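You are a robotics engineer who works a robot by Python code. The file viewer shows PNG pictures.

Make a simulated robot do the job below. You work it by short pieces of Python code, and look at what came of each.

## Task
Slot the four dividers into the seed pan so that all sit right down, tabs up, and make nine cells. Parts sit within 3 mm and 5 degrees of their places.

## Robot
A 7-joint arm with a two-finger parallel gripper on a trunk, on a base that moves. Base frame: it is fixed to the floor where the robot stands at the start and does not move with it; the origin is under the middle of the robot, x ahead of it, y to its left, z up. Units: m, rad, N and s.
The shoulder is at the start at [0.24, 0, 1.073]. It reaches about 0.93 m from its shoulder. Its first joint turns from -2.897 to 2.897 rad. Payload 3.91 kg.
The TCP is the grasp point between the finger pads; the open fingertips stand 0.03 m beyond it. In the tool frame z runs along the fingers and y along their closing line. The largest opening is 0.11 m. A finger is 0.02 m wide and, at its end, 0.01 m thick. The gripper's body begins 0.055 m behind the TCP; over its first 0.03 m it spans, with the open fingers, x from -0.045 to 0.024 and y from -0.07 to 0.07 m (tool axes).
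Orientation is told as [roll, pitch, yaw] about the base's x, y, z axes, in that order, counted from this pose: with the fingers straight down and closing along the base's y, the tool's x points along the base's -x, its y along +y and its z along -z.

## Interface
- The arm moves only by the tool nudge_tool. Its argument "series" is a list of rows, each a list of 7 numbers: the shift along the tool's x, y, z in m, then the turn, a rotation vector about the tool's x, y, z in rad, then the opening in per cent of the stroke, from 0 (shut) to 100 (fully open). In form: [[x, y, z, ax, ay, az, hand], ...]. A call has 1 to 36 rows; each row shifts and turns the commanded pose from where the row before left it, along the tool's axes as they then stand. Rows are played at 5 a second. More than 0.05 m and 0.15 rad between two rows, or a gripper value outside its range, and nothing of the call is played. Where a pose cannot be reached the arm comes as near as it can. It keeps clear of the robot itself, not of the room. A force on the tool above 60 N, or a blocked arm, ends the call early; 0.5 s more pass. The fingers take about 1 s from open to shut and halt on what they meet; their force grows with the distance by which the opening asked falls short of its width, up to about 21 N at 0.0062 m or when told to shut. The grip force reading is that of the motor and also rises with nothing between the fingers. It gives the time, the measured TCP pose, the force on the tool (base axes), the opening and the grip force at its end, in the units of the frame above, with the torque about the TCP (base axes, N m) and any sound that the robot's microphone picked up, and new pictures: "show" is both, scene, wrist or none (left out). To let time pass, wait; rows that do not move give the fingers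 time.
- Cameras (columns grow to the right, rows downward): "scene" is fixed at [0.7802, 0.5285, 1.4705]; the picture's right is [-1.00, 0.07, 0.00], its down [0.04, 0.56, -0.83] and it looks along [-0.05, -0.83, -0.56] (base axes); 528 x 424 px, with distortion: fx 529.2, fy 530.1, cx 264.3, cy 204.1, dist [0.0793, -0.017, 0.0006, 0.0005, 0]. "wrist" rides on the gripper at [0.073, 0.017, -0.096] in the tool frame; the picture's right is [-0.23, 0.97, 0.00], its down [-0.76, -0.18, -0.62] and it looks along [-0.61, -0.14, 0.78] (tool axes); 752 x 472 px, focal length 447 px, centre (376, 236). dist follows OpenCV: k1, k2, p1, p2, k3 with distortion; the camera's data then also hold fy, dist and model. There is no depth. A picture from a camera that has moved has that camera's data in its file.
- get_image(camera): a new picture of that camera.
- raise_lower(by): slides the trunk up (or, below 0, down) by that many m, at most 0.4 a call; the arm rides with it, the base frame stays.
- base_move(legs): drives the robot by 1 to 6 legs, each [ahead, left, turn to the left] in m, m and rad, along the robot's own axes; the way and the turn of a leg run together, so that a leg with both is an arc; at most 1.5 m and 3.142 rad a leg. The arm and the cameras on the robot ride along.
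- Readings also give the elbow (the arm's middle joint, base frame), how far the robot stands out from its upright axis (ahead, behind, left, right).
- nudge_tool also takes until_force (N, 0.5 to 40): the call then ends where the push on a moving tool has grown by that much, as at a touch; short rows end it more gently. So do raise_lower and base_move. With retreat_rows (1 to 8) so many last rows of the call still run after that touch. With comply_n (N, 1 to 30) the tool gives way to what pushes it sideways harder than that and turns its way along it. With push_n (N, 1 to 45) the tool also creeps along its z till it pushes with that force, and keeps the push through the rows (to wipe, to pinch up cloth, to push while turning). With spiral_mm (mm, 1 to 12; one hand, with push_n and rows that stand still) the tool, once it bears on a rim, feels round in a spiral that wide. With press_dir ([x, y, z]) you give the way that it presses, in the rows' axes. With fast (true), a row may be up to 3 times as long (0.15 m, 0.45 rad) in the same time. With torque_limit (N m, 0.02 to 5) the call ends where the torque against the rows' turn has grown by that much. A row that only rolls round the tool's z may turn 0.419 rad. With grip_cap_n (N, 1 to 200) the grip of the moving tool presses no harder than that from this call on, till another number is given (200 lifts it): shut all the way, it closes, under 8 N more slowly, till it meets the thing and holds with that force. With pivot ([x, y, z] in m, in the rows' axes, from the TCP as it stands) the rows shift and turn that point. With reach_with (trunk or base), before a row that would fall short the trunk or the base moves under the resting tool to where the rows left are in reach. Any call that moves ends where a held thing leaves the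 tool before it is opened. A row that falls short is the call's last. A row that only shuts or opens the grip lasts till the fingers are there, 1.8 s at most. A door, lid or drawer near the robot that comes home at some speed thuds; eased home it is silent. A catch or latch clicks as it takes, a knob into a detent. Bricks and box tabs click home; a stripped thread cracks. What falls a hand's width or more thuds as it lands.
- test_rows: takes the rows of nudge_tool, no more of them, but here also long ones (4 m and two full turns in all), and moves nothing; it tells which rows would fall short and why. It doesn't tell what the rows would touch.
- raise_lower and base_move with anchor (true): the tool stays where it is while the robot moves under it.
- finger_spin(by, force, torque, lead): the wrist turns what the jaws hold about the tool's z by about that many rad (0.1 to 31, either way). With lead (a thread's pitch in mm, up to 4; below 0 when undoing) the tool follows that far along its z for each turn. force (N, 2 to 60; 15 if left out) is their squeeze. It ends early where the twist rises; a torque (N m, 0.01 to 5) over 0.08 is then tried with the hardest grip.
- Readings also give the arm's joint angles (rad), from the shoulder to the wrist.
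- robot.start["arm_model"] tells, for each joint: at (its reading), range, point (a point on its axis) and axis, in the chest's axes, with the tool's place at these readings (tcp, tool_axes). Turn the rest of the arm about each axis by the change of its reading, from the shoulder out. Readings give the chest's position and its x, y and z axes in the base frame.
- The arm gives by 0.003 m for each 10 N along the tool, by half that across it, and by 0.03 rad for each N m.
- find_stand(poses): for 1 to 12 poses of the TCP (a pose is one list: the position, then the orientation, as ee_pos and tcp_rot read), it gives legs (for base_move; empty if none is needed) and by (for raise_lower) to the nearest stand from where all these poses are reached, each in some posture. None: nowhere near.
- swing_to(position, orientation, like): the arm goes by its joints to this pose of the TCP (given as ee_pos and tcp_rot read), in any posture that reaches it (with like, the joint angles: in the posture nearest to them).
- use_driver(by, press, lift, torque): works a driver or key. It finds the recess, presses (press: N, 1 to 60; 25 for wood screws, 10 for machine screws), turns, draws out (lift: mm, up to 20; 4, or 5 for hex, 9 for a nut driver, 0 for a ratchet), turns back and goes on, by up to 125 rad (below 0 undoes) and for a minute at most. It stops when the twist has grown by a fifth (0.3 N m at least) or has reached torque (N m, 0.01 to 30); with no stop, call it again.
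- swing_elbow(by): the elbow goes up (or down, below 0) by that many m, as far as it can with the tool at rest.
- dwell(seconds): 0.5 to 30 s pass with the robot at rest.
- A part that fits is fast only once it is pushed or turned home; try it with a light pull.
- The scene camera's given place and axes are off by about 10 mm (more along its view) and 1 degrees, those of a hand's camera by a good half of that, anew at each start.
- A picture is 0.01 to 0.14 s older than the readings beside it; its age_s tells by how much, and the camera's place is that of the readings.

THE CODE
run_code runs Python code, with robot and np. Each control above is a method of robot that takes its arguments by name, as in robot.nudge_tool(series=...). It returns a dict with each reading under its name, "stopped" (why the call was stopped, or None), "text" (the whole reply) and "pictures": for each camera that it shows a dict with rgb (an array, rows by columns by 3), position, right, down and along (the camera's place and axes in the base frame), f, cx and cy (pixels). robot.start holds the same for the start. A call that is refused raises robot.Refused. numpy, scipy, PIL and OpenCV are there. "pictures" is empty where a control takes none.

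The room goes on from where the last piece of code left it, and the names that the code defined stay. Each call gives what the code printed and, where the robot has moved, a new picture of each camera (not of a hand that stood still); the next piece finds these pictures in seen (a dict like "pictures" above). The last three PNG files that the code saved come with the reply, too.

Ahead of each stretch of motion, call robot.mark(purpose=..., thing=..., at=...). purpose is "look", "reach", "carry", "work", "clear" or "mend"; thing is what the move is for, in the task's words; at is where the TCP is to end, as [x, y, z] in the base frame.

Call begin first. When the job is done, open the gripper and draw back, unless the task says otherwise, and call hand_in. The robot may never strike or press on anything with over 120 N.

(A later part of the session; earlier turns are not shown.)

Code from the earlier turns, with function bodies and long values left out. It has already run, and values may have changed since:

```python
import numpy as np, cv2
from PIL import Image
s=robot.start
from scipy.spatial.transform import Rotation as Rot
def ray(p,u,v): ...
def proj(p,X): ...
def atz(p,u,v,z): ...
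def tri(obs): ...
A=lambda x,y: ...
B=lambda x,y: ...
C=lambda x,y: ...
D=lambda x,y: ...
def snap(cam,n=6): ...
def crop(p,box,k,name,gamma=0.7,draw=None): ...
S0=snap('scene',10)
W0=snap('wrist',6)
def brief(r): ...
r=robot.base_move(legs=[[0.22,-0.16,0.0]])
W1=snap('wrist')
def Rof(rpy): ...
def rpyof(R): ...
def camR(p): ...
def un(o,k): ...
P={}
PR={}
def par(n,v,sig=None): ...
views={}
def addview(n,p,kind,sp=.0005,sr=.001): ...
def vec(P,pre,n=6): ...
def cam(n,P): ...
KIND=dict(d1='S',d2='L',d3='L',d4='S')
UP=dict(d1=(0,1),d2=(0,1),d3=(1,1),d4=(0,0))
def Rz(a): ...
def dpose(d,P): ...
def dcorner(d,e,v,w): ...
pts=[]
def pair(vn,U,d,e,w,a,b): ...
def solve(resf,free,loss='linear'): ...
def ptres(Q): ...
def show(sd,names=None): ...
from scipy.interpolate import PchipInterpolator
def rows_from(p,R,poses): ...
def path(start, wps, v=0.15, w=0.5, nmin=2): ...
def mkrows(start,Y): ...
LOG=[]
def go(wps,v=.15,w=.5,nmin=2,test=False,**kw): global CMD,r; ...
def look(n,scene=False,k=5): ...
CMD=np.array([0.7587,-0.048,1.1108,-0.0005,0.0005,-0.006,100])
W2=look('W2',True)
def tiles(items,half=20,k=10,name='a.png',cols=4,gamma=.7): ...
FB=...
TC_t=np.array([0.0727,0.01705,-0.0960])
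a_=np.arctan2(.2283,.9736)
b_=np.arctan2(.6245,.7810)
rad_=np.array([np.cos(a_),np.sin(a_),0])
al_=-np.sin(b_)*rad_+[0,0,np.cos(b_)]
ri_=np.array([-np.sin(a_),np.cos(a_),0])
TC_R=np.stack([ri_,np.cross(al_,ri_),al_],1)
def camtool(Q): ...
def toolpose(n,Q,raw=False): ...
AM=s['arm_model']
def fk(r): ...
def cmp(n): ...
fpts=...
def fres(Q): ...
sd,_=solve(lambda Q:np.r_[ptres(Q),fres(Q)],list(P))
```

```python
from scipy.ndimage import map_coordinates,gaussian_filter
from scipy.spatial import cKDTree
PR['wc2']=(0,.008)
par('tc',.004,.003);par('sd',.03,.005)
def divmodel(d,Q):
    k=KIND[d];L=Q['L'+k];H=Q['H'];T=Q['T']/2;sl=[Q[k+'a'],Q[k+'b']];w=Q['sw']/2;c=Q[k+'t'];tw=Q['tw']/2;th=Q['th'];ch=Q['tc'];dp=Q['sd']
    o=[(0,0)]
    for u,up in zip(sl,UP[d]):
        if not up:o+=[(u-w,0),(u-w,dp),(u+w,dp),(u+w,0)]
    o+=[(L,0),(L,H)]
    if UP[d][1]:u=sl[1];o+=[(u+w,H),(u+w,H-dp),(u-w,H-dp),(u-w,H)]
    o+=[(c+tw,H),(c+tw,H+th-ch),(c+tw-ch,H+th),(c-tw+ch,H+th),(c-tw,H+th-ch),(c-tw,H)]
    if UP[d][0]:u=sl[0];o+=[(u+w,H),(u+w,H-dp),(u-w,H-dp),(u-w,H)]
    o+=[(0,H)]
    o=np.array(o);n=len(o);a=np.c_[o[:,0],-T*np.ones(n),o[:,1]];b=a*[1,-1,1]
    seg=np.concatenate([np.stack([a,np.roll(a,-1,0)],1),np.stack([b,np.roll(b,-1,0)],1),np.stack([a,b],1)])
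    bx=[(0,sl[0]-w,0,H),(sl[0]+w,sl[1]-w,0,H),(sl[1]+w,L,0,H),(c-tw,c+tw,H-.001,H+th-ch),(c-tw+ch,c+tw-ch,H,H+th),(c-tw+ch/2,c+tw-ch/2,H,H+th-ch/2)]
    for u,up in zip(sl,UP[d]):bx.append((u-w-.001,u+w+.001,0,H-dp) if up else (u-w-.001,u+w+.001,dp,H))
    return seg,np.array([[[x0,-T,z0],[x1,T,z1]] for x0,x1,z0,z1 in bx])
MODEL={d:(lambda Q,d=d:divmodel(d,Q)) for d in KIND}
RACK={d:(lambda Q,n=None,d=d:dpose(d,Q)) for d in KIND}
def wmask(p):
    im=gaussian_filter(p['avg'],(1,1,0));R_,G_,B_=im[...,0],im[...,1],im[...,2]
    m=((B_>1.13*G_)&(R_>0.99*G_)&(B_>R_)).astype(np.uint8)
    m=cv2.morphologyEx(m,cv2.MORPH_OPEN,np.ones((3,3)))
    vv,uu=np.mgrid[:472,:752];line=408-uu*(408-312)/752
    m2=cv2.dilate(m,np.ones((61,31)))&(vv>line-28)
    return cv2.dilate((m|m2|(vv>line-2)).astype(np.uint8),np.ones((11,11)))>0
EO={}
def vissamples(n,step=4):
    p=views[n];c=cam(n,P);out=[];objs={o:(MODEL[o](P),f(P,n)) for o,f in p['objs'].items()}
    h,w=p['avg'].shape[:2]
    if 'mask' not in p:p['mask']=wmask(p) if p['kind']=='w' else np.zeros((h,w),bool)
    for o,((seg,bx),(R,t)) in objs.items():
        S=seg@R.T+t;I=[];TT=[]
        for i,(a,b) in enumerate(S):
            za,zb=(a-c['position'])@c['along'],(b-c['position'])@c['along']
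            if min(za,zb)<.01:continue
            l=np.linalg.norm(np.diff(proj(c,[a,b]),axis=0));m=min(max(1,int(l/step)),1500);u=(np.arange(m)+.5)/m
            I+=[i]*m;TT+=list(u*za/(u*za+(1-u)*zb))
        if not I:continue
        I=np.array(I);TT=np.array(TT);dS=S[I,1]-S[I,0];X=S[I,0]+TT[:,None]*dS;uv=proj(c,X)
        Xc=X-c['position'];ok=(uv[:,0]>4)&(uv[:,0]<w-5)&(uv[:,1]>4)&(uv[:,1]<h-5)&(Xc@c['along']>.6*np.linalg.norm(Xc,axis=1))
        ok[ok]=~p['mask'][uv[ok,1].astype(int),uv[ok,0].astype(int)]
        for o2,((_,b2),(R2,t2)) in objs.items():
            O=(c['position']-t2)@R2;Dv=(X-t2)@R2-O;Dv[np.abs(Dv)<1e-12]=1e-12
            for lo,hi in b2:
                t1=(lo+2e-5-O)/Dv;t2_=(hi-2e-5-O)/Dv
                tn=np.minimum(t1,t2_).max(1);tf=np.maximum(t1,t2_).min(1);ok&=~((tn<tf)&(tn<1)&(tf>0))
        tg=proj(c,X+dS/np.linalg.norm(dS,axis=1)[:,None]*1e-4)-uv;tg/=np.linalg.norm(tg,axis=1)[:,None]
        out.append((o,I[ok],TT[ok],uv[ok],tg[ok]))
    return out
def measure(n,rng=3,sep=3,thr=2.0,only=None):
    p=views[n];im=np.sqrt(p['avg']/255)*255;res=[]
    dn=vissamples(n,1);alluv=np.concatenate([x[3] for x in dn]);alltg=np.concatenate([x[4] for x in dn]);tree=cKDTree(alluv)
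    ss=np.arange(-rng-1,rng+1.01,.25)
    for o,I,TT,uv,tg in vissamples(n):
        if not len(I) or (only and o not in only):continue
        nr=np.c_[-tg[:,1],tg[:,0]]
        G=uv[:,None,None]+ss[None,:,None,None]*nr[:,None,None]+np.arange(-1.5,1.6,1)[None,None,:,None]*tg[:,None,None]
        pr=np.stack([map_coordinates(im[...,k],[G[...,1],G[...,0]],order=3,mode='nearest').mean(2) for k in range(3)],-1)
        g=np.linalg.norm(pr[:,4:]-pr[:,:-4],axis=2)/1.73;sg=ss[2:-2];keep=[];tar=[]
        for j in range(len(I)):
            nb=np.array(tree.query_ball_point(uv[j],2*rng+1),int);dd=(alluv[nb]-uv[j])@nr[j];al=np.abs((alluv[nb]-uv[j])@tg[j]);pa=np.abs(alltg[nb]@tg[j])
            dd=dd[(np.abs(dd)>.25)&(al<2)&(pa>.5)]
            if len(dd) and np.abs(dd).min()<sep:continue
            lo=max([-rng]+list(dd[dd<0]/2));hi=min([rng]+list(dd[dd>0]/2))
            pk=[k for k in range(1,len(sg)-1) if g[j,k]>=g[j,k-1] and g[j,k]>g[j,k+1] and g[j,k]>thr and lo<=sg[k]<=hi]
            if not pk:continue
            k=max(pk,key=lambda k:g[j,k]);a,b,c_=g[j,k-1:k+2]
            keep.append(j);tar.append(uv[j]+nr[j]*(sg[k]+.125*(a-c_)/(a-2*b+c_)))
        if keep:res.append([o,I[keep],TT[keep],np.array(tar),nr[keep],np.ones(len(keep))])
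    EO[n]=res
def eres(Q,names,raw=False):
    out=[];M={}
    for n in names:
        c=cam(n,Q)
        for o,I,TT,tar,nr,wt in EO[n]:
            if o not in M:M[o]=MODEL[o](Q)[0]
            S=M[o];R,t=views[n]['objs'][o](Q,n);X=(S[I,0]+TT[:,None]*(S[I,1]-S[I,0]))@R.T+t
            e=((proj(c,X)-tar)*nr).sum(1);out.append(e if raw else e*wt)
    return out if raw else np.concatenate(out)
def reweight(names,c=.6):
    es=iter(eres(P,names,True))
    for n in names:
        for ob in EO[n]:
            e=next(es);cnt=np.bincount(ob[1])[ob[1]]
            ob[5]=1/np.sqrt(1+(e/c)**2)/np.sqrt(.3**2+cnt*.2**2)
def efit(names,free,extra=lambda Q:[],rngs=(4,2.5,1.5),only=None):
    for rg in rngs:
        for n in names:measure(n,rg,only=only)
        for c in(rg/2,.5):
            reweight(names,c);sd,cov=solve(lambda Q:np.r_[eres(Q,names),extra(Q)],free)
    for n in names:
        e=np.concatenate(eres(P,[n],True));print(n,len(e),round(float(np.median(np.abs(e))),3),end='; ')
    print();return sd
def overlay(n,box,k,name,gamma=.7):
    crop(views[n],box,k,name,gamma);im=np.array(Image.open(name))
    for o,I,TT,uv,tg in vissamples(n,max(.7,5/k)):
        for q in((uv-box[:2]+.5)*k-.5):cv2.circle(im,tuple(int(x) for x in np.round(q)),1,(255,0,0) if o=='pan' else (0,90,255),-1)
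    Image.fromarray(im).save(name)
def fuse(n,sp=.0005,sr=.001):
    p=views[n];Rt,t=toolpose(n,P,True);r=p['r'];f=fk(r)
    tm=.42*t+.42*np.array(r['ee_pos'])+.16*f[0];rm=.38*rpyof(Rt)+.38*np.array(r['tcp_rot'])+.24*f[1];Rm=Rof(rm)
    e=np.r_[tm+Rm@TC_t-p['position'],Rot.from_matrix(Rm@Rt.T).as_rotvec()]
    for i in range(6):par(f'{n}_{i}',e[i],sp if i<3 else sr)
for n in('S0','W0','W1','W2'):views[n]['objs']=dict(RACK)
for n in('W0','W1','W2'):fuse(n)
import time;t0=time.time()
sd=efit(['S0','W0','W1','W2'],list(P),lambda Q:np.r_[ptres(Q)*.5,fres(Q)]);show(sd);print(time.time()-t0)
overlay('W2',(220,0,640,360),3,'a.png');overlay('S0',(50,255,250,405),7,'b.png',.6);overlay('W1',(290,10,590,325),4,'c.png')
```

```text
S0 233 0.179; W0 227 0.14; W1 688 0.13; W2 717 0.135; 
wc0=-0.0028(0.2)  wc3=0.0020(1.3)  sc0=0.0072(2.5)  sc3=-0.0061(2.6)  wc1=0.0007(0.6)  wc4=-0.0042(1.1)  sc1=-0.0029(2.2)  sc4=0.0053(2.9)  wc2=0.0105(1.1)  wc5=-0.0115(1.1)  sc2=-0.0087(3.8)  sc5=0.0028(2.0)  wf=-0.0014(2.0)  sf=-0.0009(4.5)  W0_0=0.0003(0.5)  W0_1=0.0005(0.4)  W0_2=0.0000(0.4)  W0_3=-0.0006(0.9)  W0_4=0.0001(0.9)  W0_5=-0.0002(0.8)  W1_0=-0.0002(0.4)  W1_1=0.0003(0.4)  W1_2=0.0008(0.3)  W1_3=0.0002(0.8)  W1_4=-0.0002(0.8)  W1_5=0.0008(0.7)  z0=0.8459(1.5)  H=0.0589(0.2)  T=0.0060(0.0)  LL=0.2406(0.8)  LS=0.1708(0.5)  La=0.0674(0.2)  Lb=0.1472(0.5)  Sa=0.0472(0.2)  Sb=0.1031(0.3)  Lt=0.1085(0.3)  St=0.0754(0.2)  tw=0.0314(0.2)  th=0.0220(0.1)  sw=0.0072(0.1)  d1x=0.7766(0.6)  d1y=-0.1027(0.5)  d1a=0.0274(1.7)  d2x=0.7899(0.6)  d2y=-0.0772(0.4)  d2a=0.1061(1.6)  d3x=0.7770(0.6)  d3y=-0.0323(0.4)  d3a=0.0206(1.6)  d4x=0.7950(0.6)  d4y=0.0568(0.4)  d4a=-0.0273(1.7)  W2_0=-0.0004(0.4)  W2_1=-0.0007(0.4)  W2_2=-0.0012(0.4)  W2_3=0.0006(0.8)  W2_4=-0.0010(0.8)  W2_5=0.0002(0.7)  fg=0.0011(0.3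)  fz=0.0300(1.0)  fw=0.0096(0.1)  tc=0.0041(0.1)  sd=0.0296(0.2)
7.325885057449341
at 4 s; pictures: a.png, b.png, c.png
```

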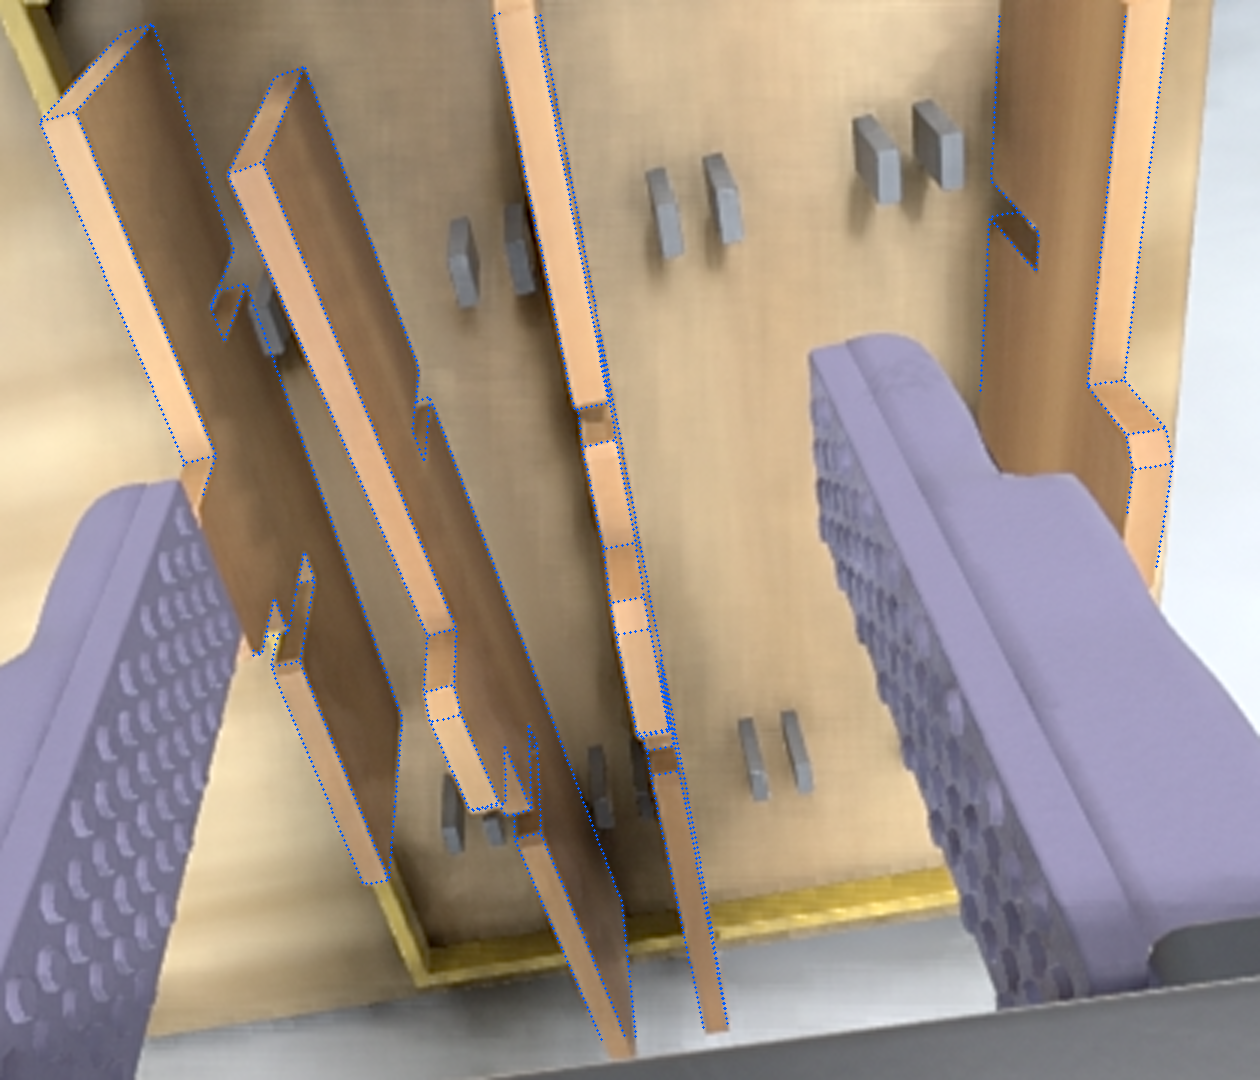

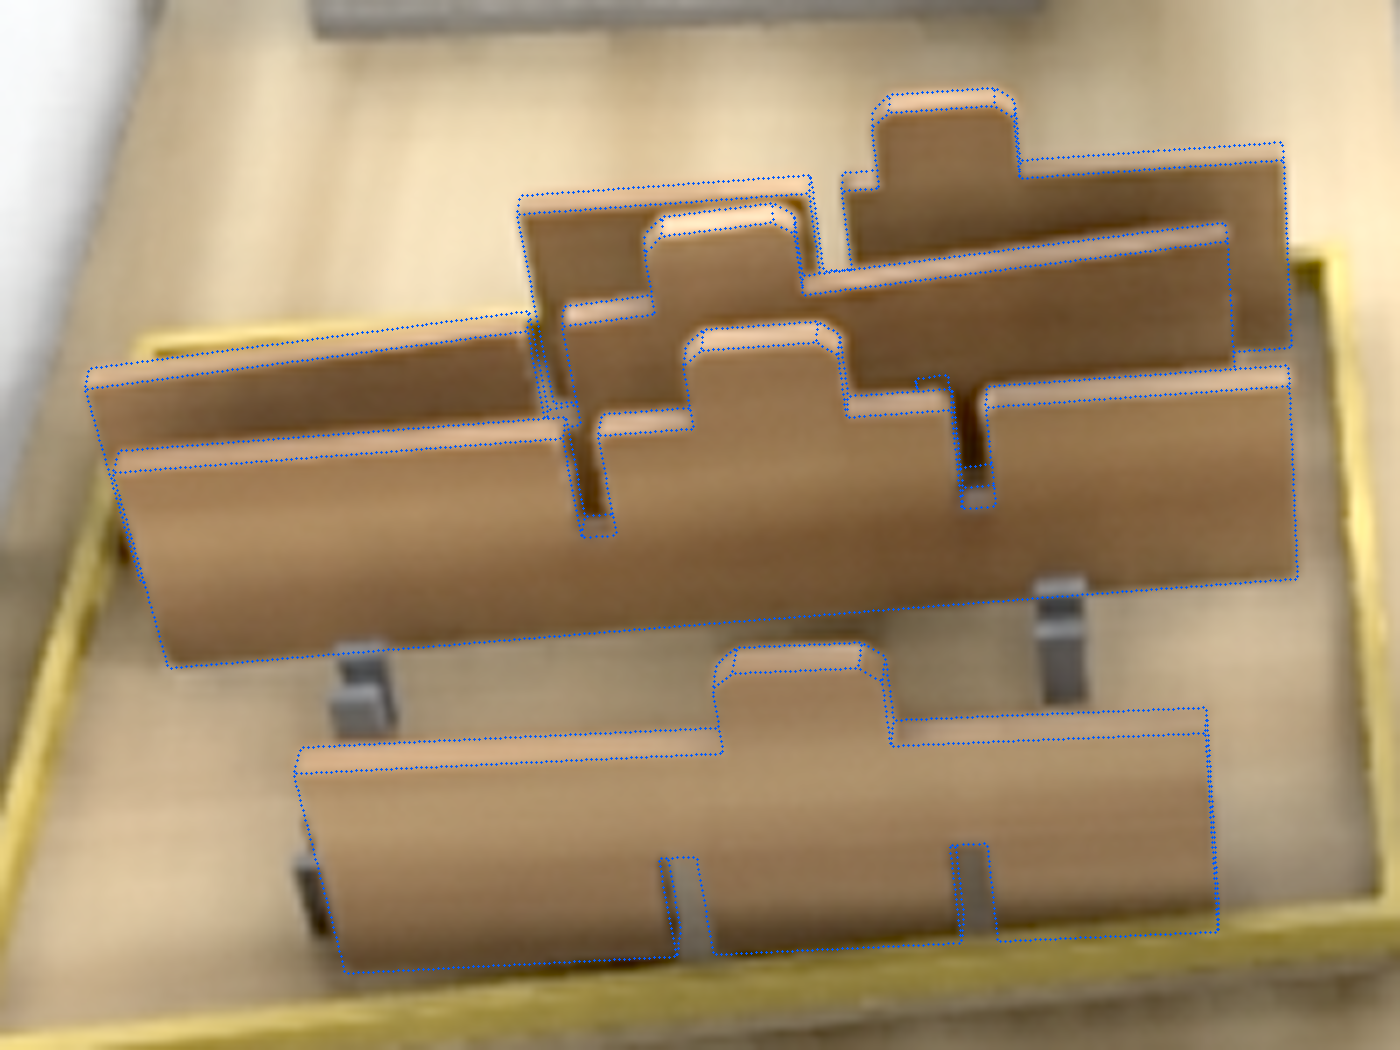

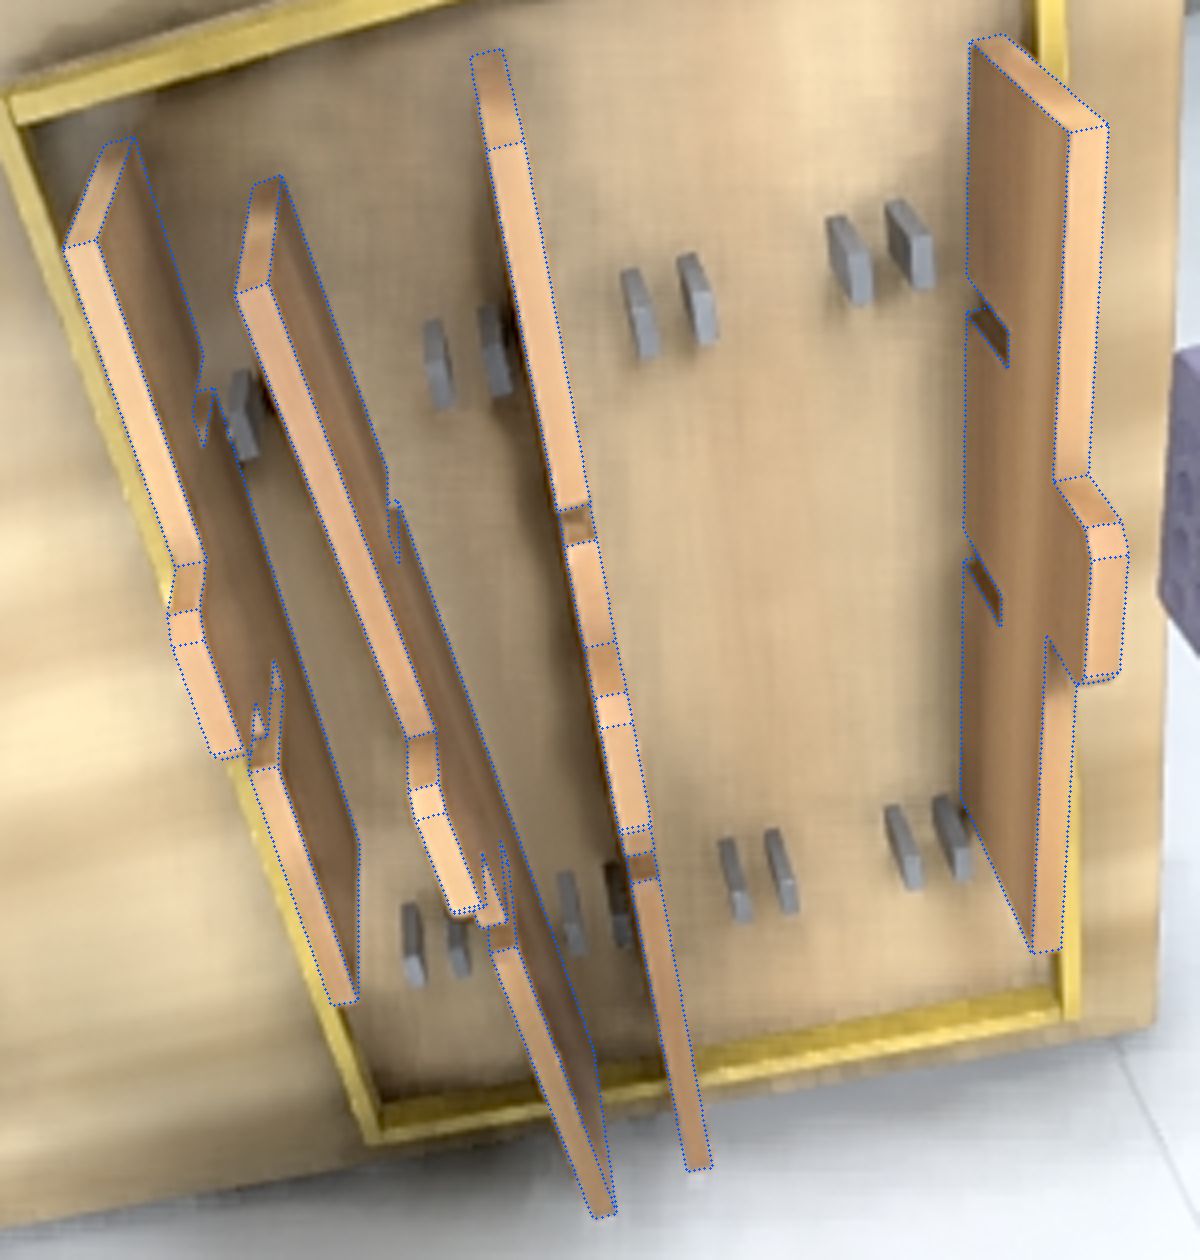

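```python
crop(W1,(0,140,290,380),5,'a.png',0.9)
crop(W2,(0,140,200,410),5,'b.png',0.9)
crop(S0,(80,145,215,270),9,'c.png',0.8)
cs,c1,c2=cam('S0',P),cam('W1',P),cam('W2',P)
print(tri([(cs,*B(888,607)),(c2,71,204)]),tri([(cs,*B(130,635)),(c1,263,343)]),tri([(cs,*B(905,815)),(c1,201,149),(c2,123,147)]))
```

```text
(array([ 0.8379, -0.2288,  0.9132]), [0.0003, 0.0003]) (array([ 1.0276, -0.2355,  0.9105]), [0.0002, 0.0002]) (array([ 0.8388, -0.2334,  0.8411]), [0.0001, 0.0003, 0.0004])
at 4 s; pictures: a.png, b.png, c.png
```

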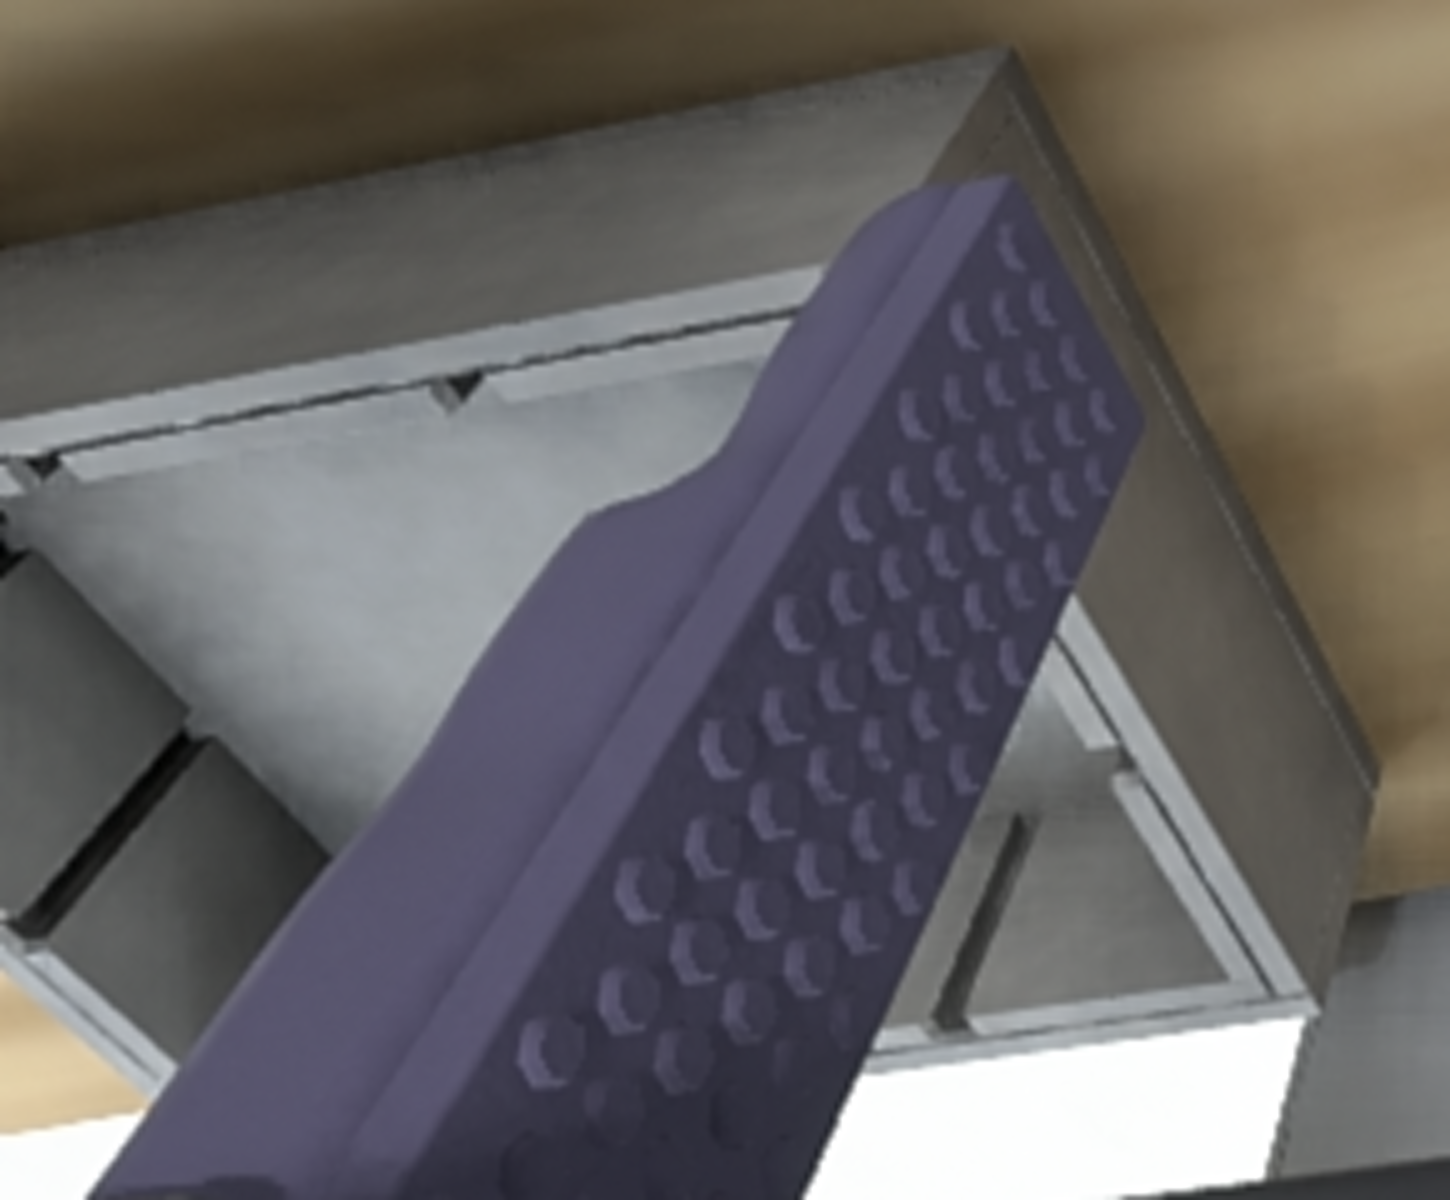

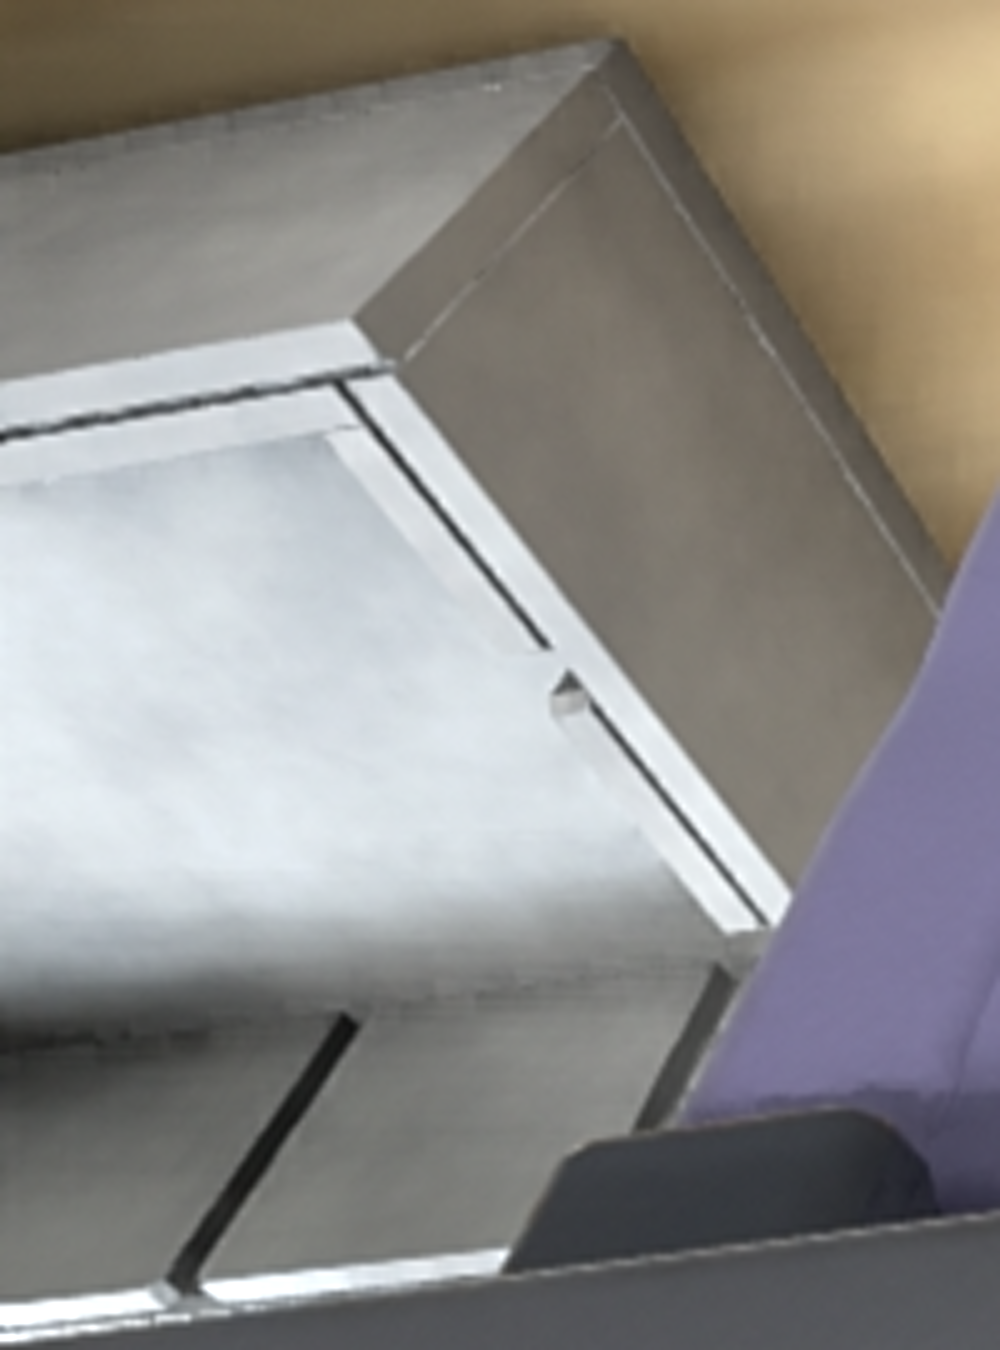

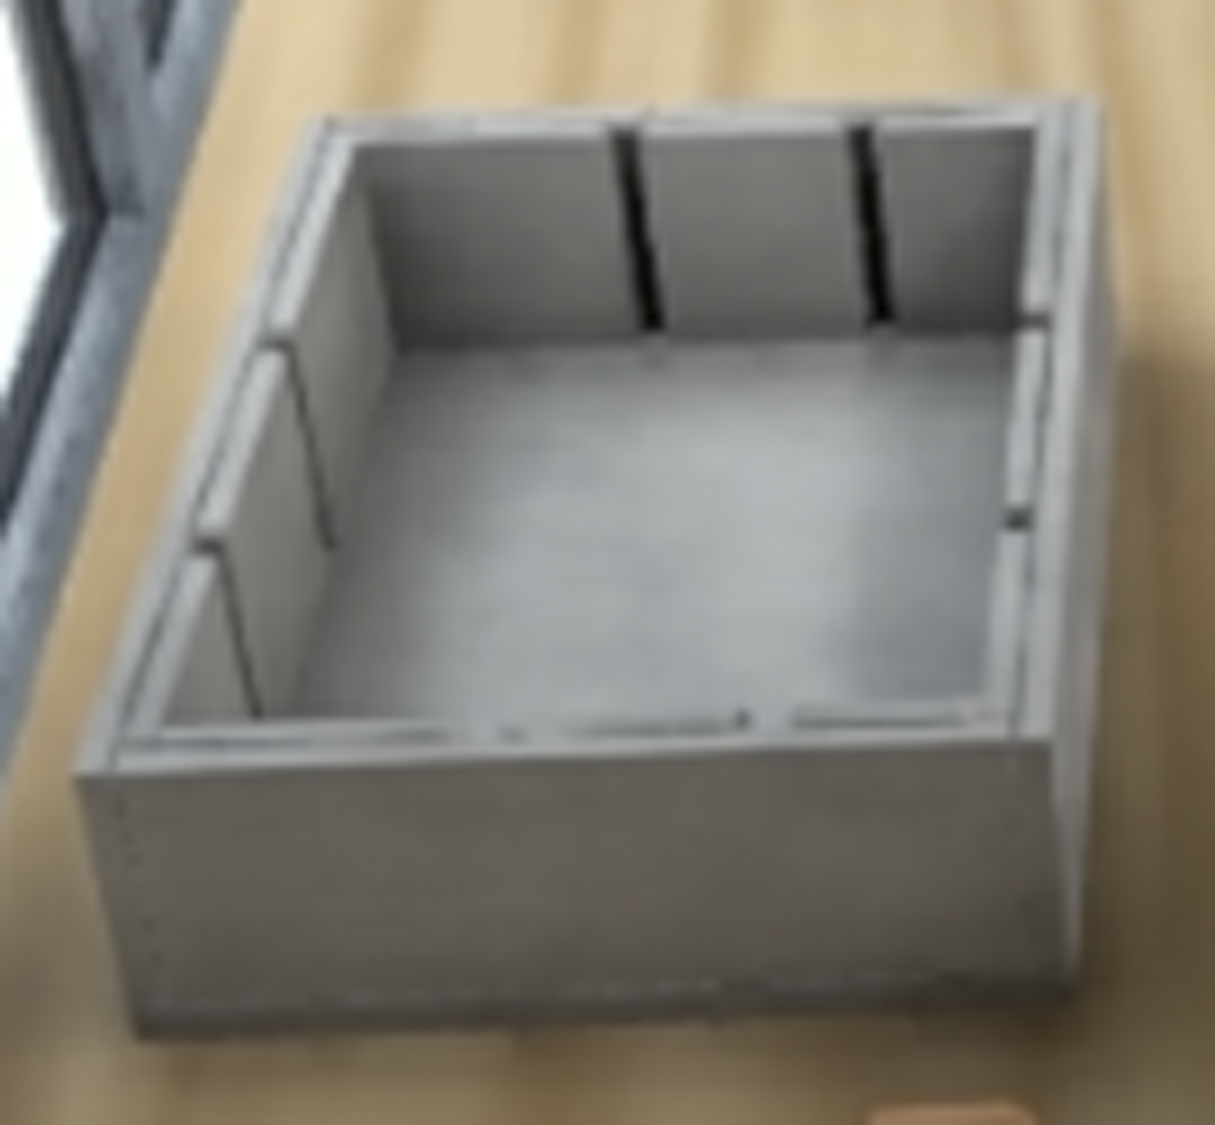

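```python
for n,v in dict(px=.931,py=-.363,pz=.841,pH=.069,pX=.189,pY=.259,gx1=-.038,gx2=.018,gy1=.053,gy2=-.027).items():par(n,v,.02)
par('pa',-.01,.2);par('pw',.0145,.003);par('pf',.008,.003);par('gw',.0073,.001);par('gc',.002,.001)
def panmodel(Q):
    X,Y,H,w,f,g,c=Q['pX']/2,Q['pY']/2,Q['pH'],Q['pw'],Q['pf'],Q['gw']/2,Q['gc'];S=[];Bx=[[[-X,-Y,0],[X,Y,f]]]
    cr=[(-X,-Y),(X,-Y),(X,Y),(-X,Y)]
    for i in range(4):
        a,b=cr[i],cr[(i+1)%4];S+=[[(*a,H),(*b,H)],[(*a,0),(*b,0)],[(*a,0),(*a,H)]]
    for ax,(D_,E,gs) in enumerate([(Y,X,[Q['gx1'],Q['gx2']]),(X,Y,[Q['gy2'],Q['gy1']])]):
        for sg in(-1,1):
            m=(lambda u,d,z:(u,sg*d,z)) if ax==0 else (lambda u,d,z:(sg*d,u,z))
            di,dw=D_-w,D_-.008
            def box(a,b):Bx.append([np.minimum(a,b),np.maximum(a,b)])
            box(m(-E,dw,0),m(E,D_,H))
            for u0,u1,c0,c1 in[(-E+w,gs[0]-g,0,c),(gs[0]+g,gs[1]-g,c,c),(gs[1]+g,E-w,c,0)]:
                S+=[[m(u0+c0,di,H),m(u1-c1,di,H)],[m(u0,di,f),m(u1,di,f)]]
                e0,e1=(0 if c0 else .01),(0 if c1 else .01)
                box(m(u0-e0,di,0),m(u1+e1,D_,H-c));box(m(u0+c0-e0,di,0),m(u1-c1+e1,D_,H))
            for u in gs:
                for k in(-1,1):S+=[[m(u+k*g,di,f),m(u+k*g,di,H-c)],[m(u+k*(g+c),di,H),m(u+k*(g+c),dw,H)],[m(u+k*g,di,H-c),m(u+k*g,dw,H-c)]]
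    return np.array(S,float),np.array(Bx,float)
MODEL['pan']=panmodel
def ppose(Q,n=None):return Rz(Q['pa']),np.array([Q['px'],Q['py'],Q['pz']])
def pcorner(i,j,k):
    def f(Q):R,t=ppose(Q);return R@[i*Q['pX']/2,j*Q['pY']/2,k*Q['pH']]+t
    return f
npts0=len(pts)
U=un((80,145),9);V=un((0,140),5)
pts+=[('S0',pcorner(-1,1,1),U(1050,738)),('S0',pcorner(1,1,1),U(75,775)),('S0',pcorner(1,-1,1),U(318,117)),('S0',pcorner(-1,-1,1),U(1098,97)),('S0',pcorner(-1,1,0),U(1072,1000)),('S0',pcorner(1,1,0),U(138,1040)),
('W1',pcorner(-1,1,0),V(1010,45)),('W1',pcorner(1,1,0),V(1380,775)),('W1',pcorner(1,1,1),V(1317,1013)),('W2',pcorner(-1,1,0),V(620,37)),('W2',pcorner(-1,1,1),V(352,320))]
sd,_=solve(ptres,['px','py','pz','pa','pH','pX','pY']);show(sd)
for n in('S0','W1','W2'):views[n]['objs']['pan']=ppose
sd=efit(['S0','W0','W1','W2'],list(P),lambda Q:np.r_[ptres(Q)*.3,fres(Q)],rngs=(3,2,1.5));show(sd)
overlay('W1',(0,140,290,380),5,'a.png',.9);overlay('S0',(80,145,215,270),9,'b.png',.8)
cs=cam('S0',P)
for z in (1.28,1.31,1.34):print('shelf low',atz(cs,*D(0,950),z),atz(cs,*D(390,5),z),atz(cs,0,0,z),atz(cs,60,0,z))
print('wall',atz(cam('W1',P),280,319,P['pz']),atz(cam('W1',P),575,267,P['pz']))
```

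```text
px=0.9312(0.5)  py=-0.3653(1.2)  pz=0.8414(0.8)  pa=-0.0169(1.9)  pH=0.0681(0.5)  pX=0.1890(0.5)  pY=0.2624(1.7)
S0 447 0.17; W0 228 0.133; W1 1018 0.11; W2 954 0.137; 
wc0=-0.0028(0.2)  wc3=-0.0003(1.0)  sc0=0.0074(1.6)  sc3=-0.0099(1.1)  wc1=0.0004(0.6)  wc4=-0.0039(1.1)  sc1=-0.0065(1.4)  sc4=0.0048(1.9)  wc2=0.0107(1.1)  wc5=-0.0112(1.1)  sc2=-0.0117(3.4)  sc5=0.0026(1.6)  wf=-0.0027(1.6)  sf=0.0009(3.7)  W0_0=0.0003(0.5)  W0_1=0.0005(0.4)  W0_2=-0.0002(0.4)  W0_3=-0.0002(0.8)  W0_4=0.0006(0.9)  W0_5=-0.0002(0.8)  W1_0=-0.0002(0.4)  W1_1=0.0002(0.3)  W1_2=0.0009(0.3)  W1_3=0.0003(0.7)  W1_4=-0.0003(0.8)  W1_5=0.0008(0.7)  z0=0.8459(1.5)  H=0.0590(0.2)  T=0.0060(0.0)  LL=0.2414(0.7)  LS=0.1713(0.5)  La=0.0675(0.2)  Lb=0.1475(0.4)  Sa=0.0473(0.2)  Sb=0.1033(0.3)  Lt=0.1087(0.3)  St=0.0756(0.2)  tw=0.0317(0.2)  th=0.0221(0.1)  sw=0.0072(0.1)  d1x=0.7770(0.6)  d1y=-0.1028(0.5)  d1a=0.0264(1.6)  d2x=0.7903(0.6)  d2y=-0.0773(0.4)  d2a=0.1056(1.6)  d3x=0.7774(0.6)  d3y=-0.0324(0.4)  d3a=0.0208(1.6)  d4x=0.7954(0.6)  d4y=0.0568(0.4)  d4a=-0.0263(1.7)  W2_0=-0.0003(0.4)  W2_1=-0.0006(0.4)  W2_2=-0.0010(0.4)  W2_3=0.0001(0.7)  W2_4=-0.0013(0.8)  W2_5=0.0001(0.7)  fg=0.0011(0.3)  fz=0.0300(1.0)  fw=0.0096(0.1)  tc=0.0041(0.1)  sd=0.0296(0.2)  px=0.9330(1.1)  py=-0.3653(1.3)  pz=0.8397(1.6)  pH=0.0695(0.3)  pX=0.1906(0.6)  pY=0.2611(1.0)  gx1=-0.0381(0.4)  gx2=0.0184(0.2)  gy1=0.0521(0.3)  gy2=-0.0282(0.2)  pa=-0.0148(1.6)  pw=0.0139(0.1)  pf=0.0098(0.3)  gw=0.0066(0.2)  gc=0.0021(0.1)
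shelf low [0.8929 0.3321 1.28  ] [ 0.911  -0.2954  1.28  ] [ 1.0947 -0.3029  1.28  ] [ 1.0117 -0.3038  1.28  ]
shelf low [0.8752 0.3622 1.31  ] [ 0.8906 -0.1723  1.31  ] [ 1.047  -0.1787  1.31  ] [ 0.9764 -0.1795  1.31  ]
shelf low [0.8574 0.3923 1.34  ] [ 0.8702 -0.0492  1.34  ] [ 0.9994 -0.0545  1.34  ] [ 0.941  -0.0552  1.34  ]
wall [ 1.0728 -0.2477  0.8397] [1.0618 0.0973 0.8397]
at 4 s; pictures: a.png, b.png
```

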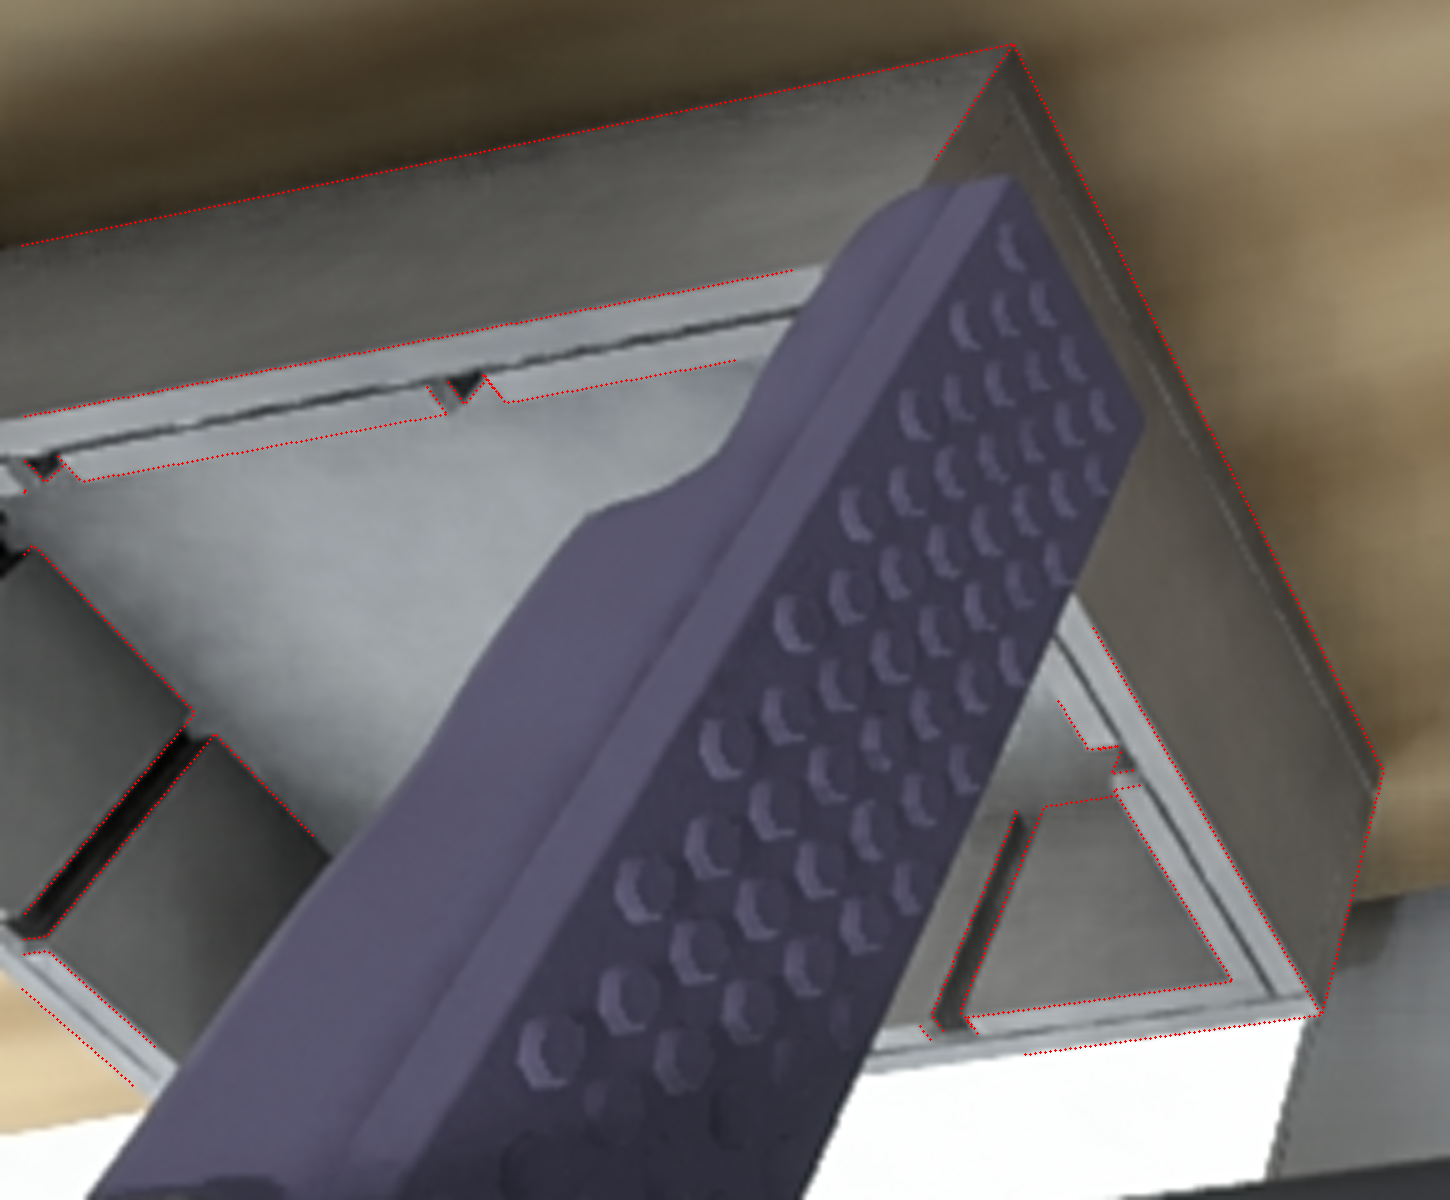

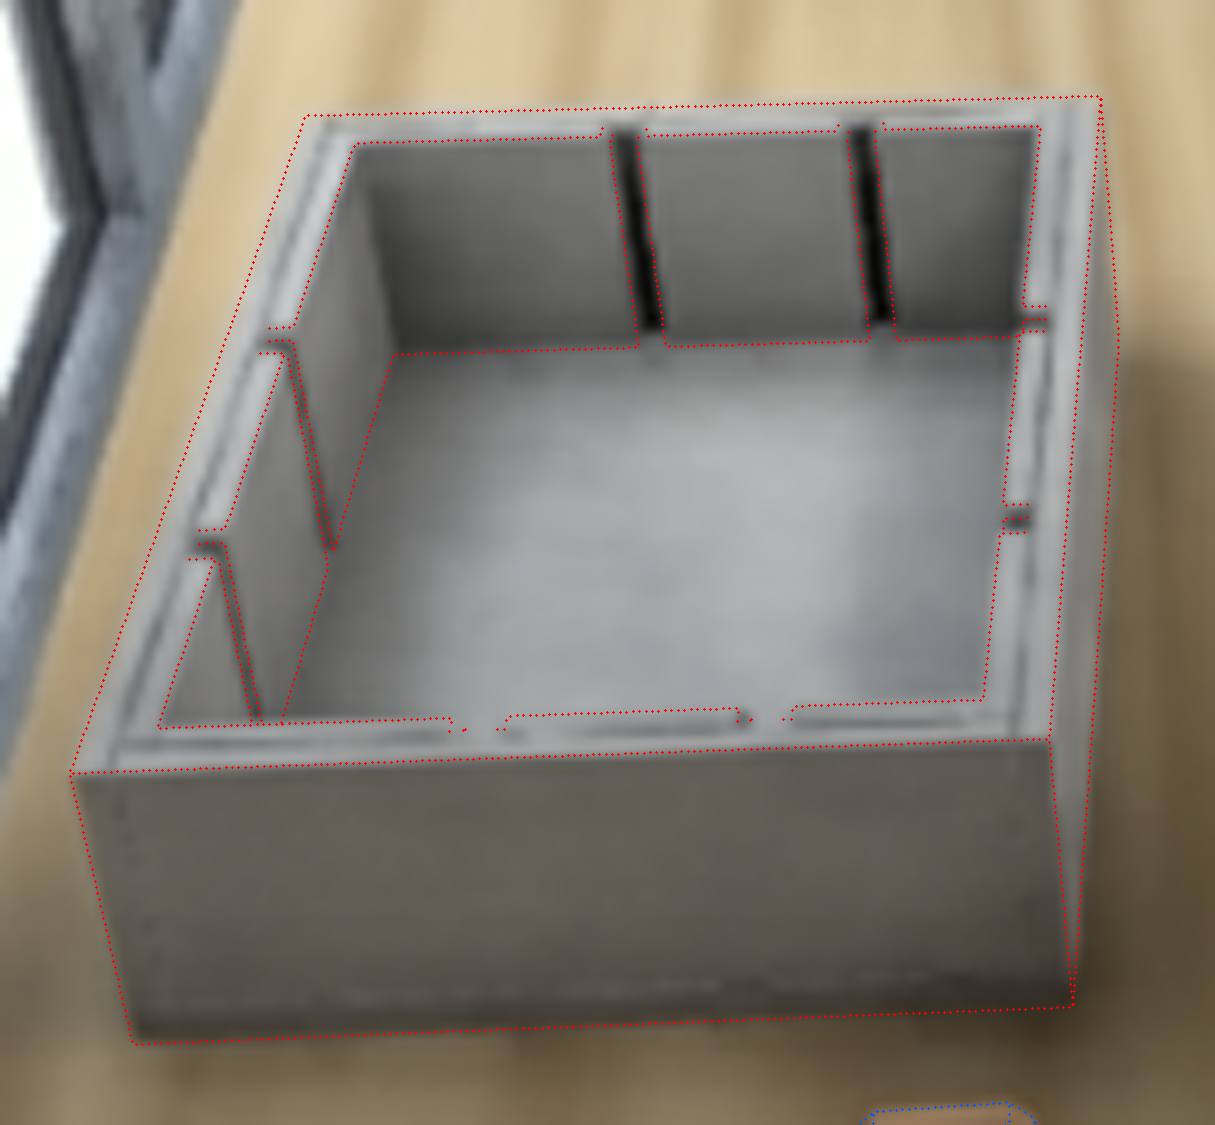

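```python
ct=camtool(P)
for uv in [(525,114),(540,132),(553,158),(578,160),(625,225),(672,293)]:
    o,d=ray(ct,*uv);X=o+d*(.008-o[0])/d[0];print(X-[0,.0299,0])
def grasp_of(d,z):
    R,t=dpose(d,P);g=R@[P[KIND[d]+'t'],0,0]+t;return [g[0],g[1],z,0,0,P[d+'a']]
g=grasp_of('d3',.972);print(g)
robot.mark(purpose='reach',thing='long divider with both slots up',at=grasp_of('d3',.923)[:3])
go([[0.862,-0.032,0.995,0,0,.017,25],g+[19]],v=.13,show='wrist')
W3=look('W3');cmp('W3');fuse('W3');W3['objs']=dict(RACK,pan=ppose)
overlay('W3',(0,0,752,420),2,'a.png')
```

```text
[0.008  0.0108 0.0301]
[0.008  0.0117 0.0184]
[0.008 0.011 0.005]
[0.008  0.0157 0.0023]
[ 0.008   0.016  -0.0221]
[ 0.008   0.0158 -0.0394]
[np.float64(0.886046890137857), np.float64(-0.030134238515986785), 0.972, 0, 0, 0.02077620742594364]
{'stopped': None, 'clock': 5.7, 'ee_pos': [0.8865, -0.029, 0.9725], 'tcp_rot': [0.002, 0.002, 0.019], 'wrist_force': [0.3, -0.4, 0.1], 'moment': [0.04, -0.03, 0.0], 'opening': 0.022, 'gripper_force': 0.0, 'joint angles': [0.691, 1.728, -1.4, 1.95, -1.36, 1.667, -1.883], 'elbow': [0.7492, -0.3629, 1.133], 'robot x, y, heading': [0.2173, -0.1632, -0.011], 'chest position': [0.3559, -0.1601, 1.0725]}
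{"joints allow a turn about the tool's z of": [5.061, -1.047]}
meas-cmd [ 0.0005  0.0011  0.0005  0.002   0.002  -0.0018]
W3 [ 0.074   0.016  -0.0948] [-0.4794 -0.6028  1.7228]
 in reply [0. 0. 0.] [0. 0. 0.]
W3 cam [ 0.8852 -0.0299  0.9713] [0.0027 0.0028 0.0209] 
   read [ 0.8865 -0.029   0.9725] [0.002, 0.002, 0.019] 
   fk [ 0.8867 -0.0288  0.9724] [0.0021 0.0001 0.0188] 
   cmd [ 0.886  -0.0301  0.972   0.      0.      0.0208 19.    ]
at 6 s; pictures: scene, wrist, a.png
```

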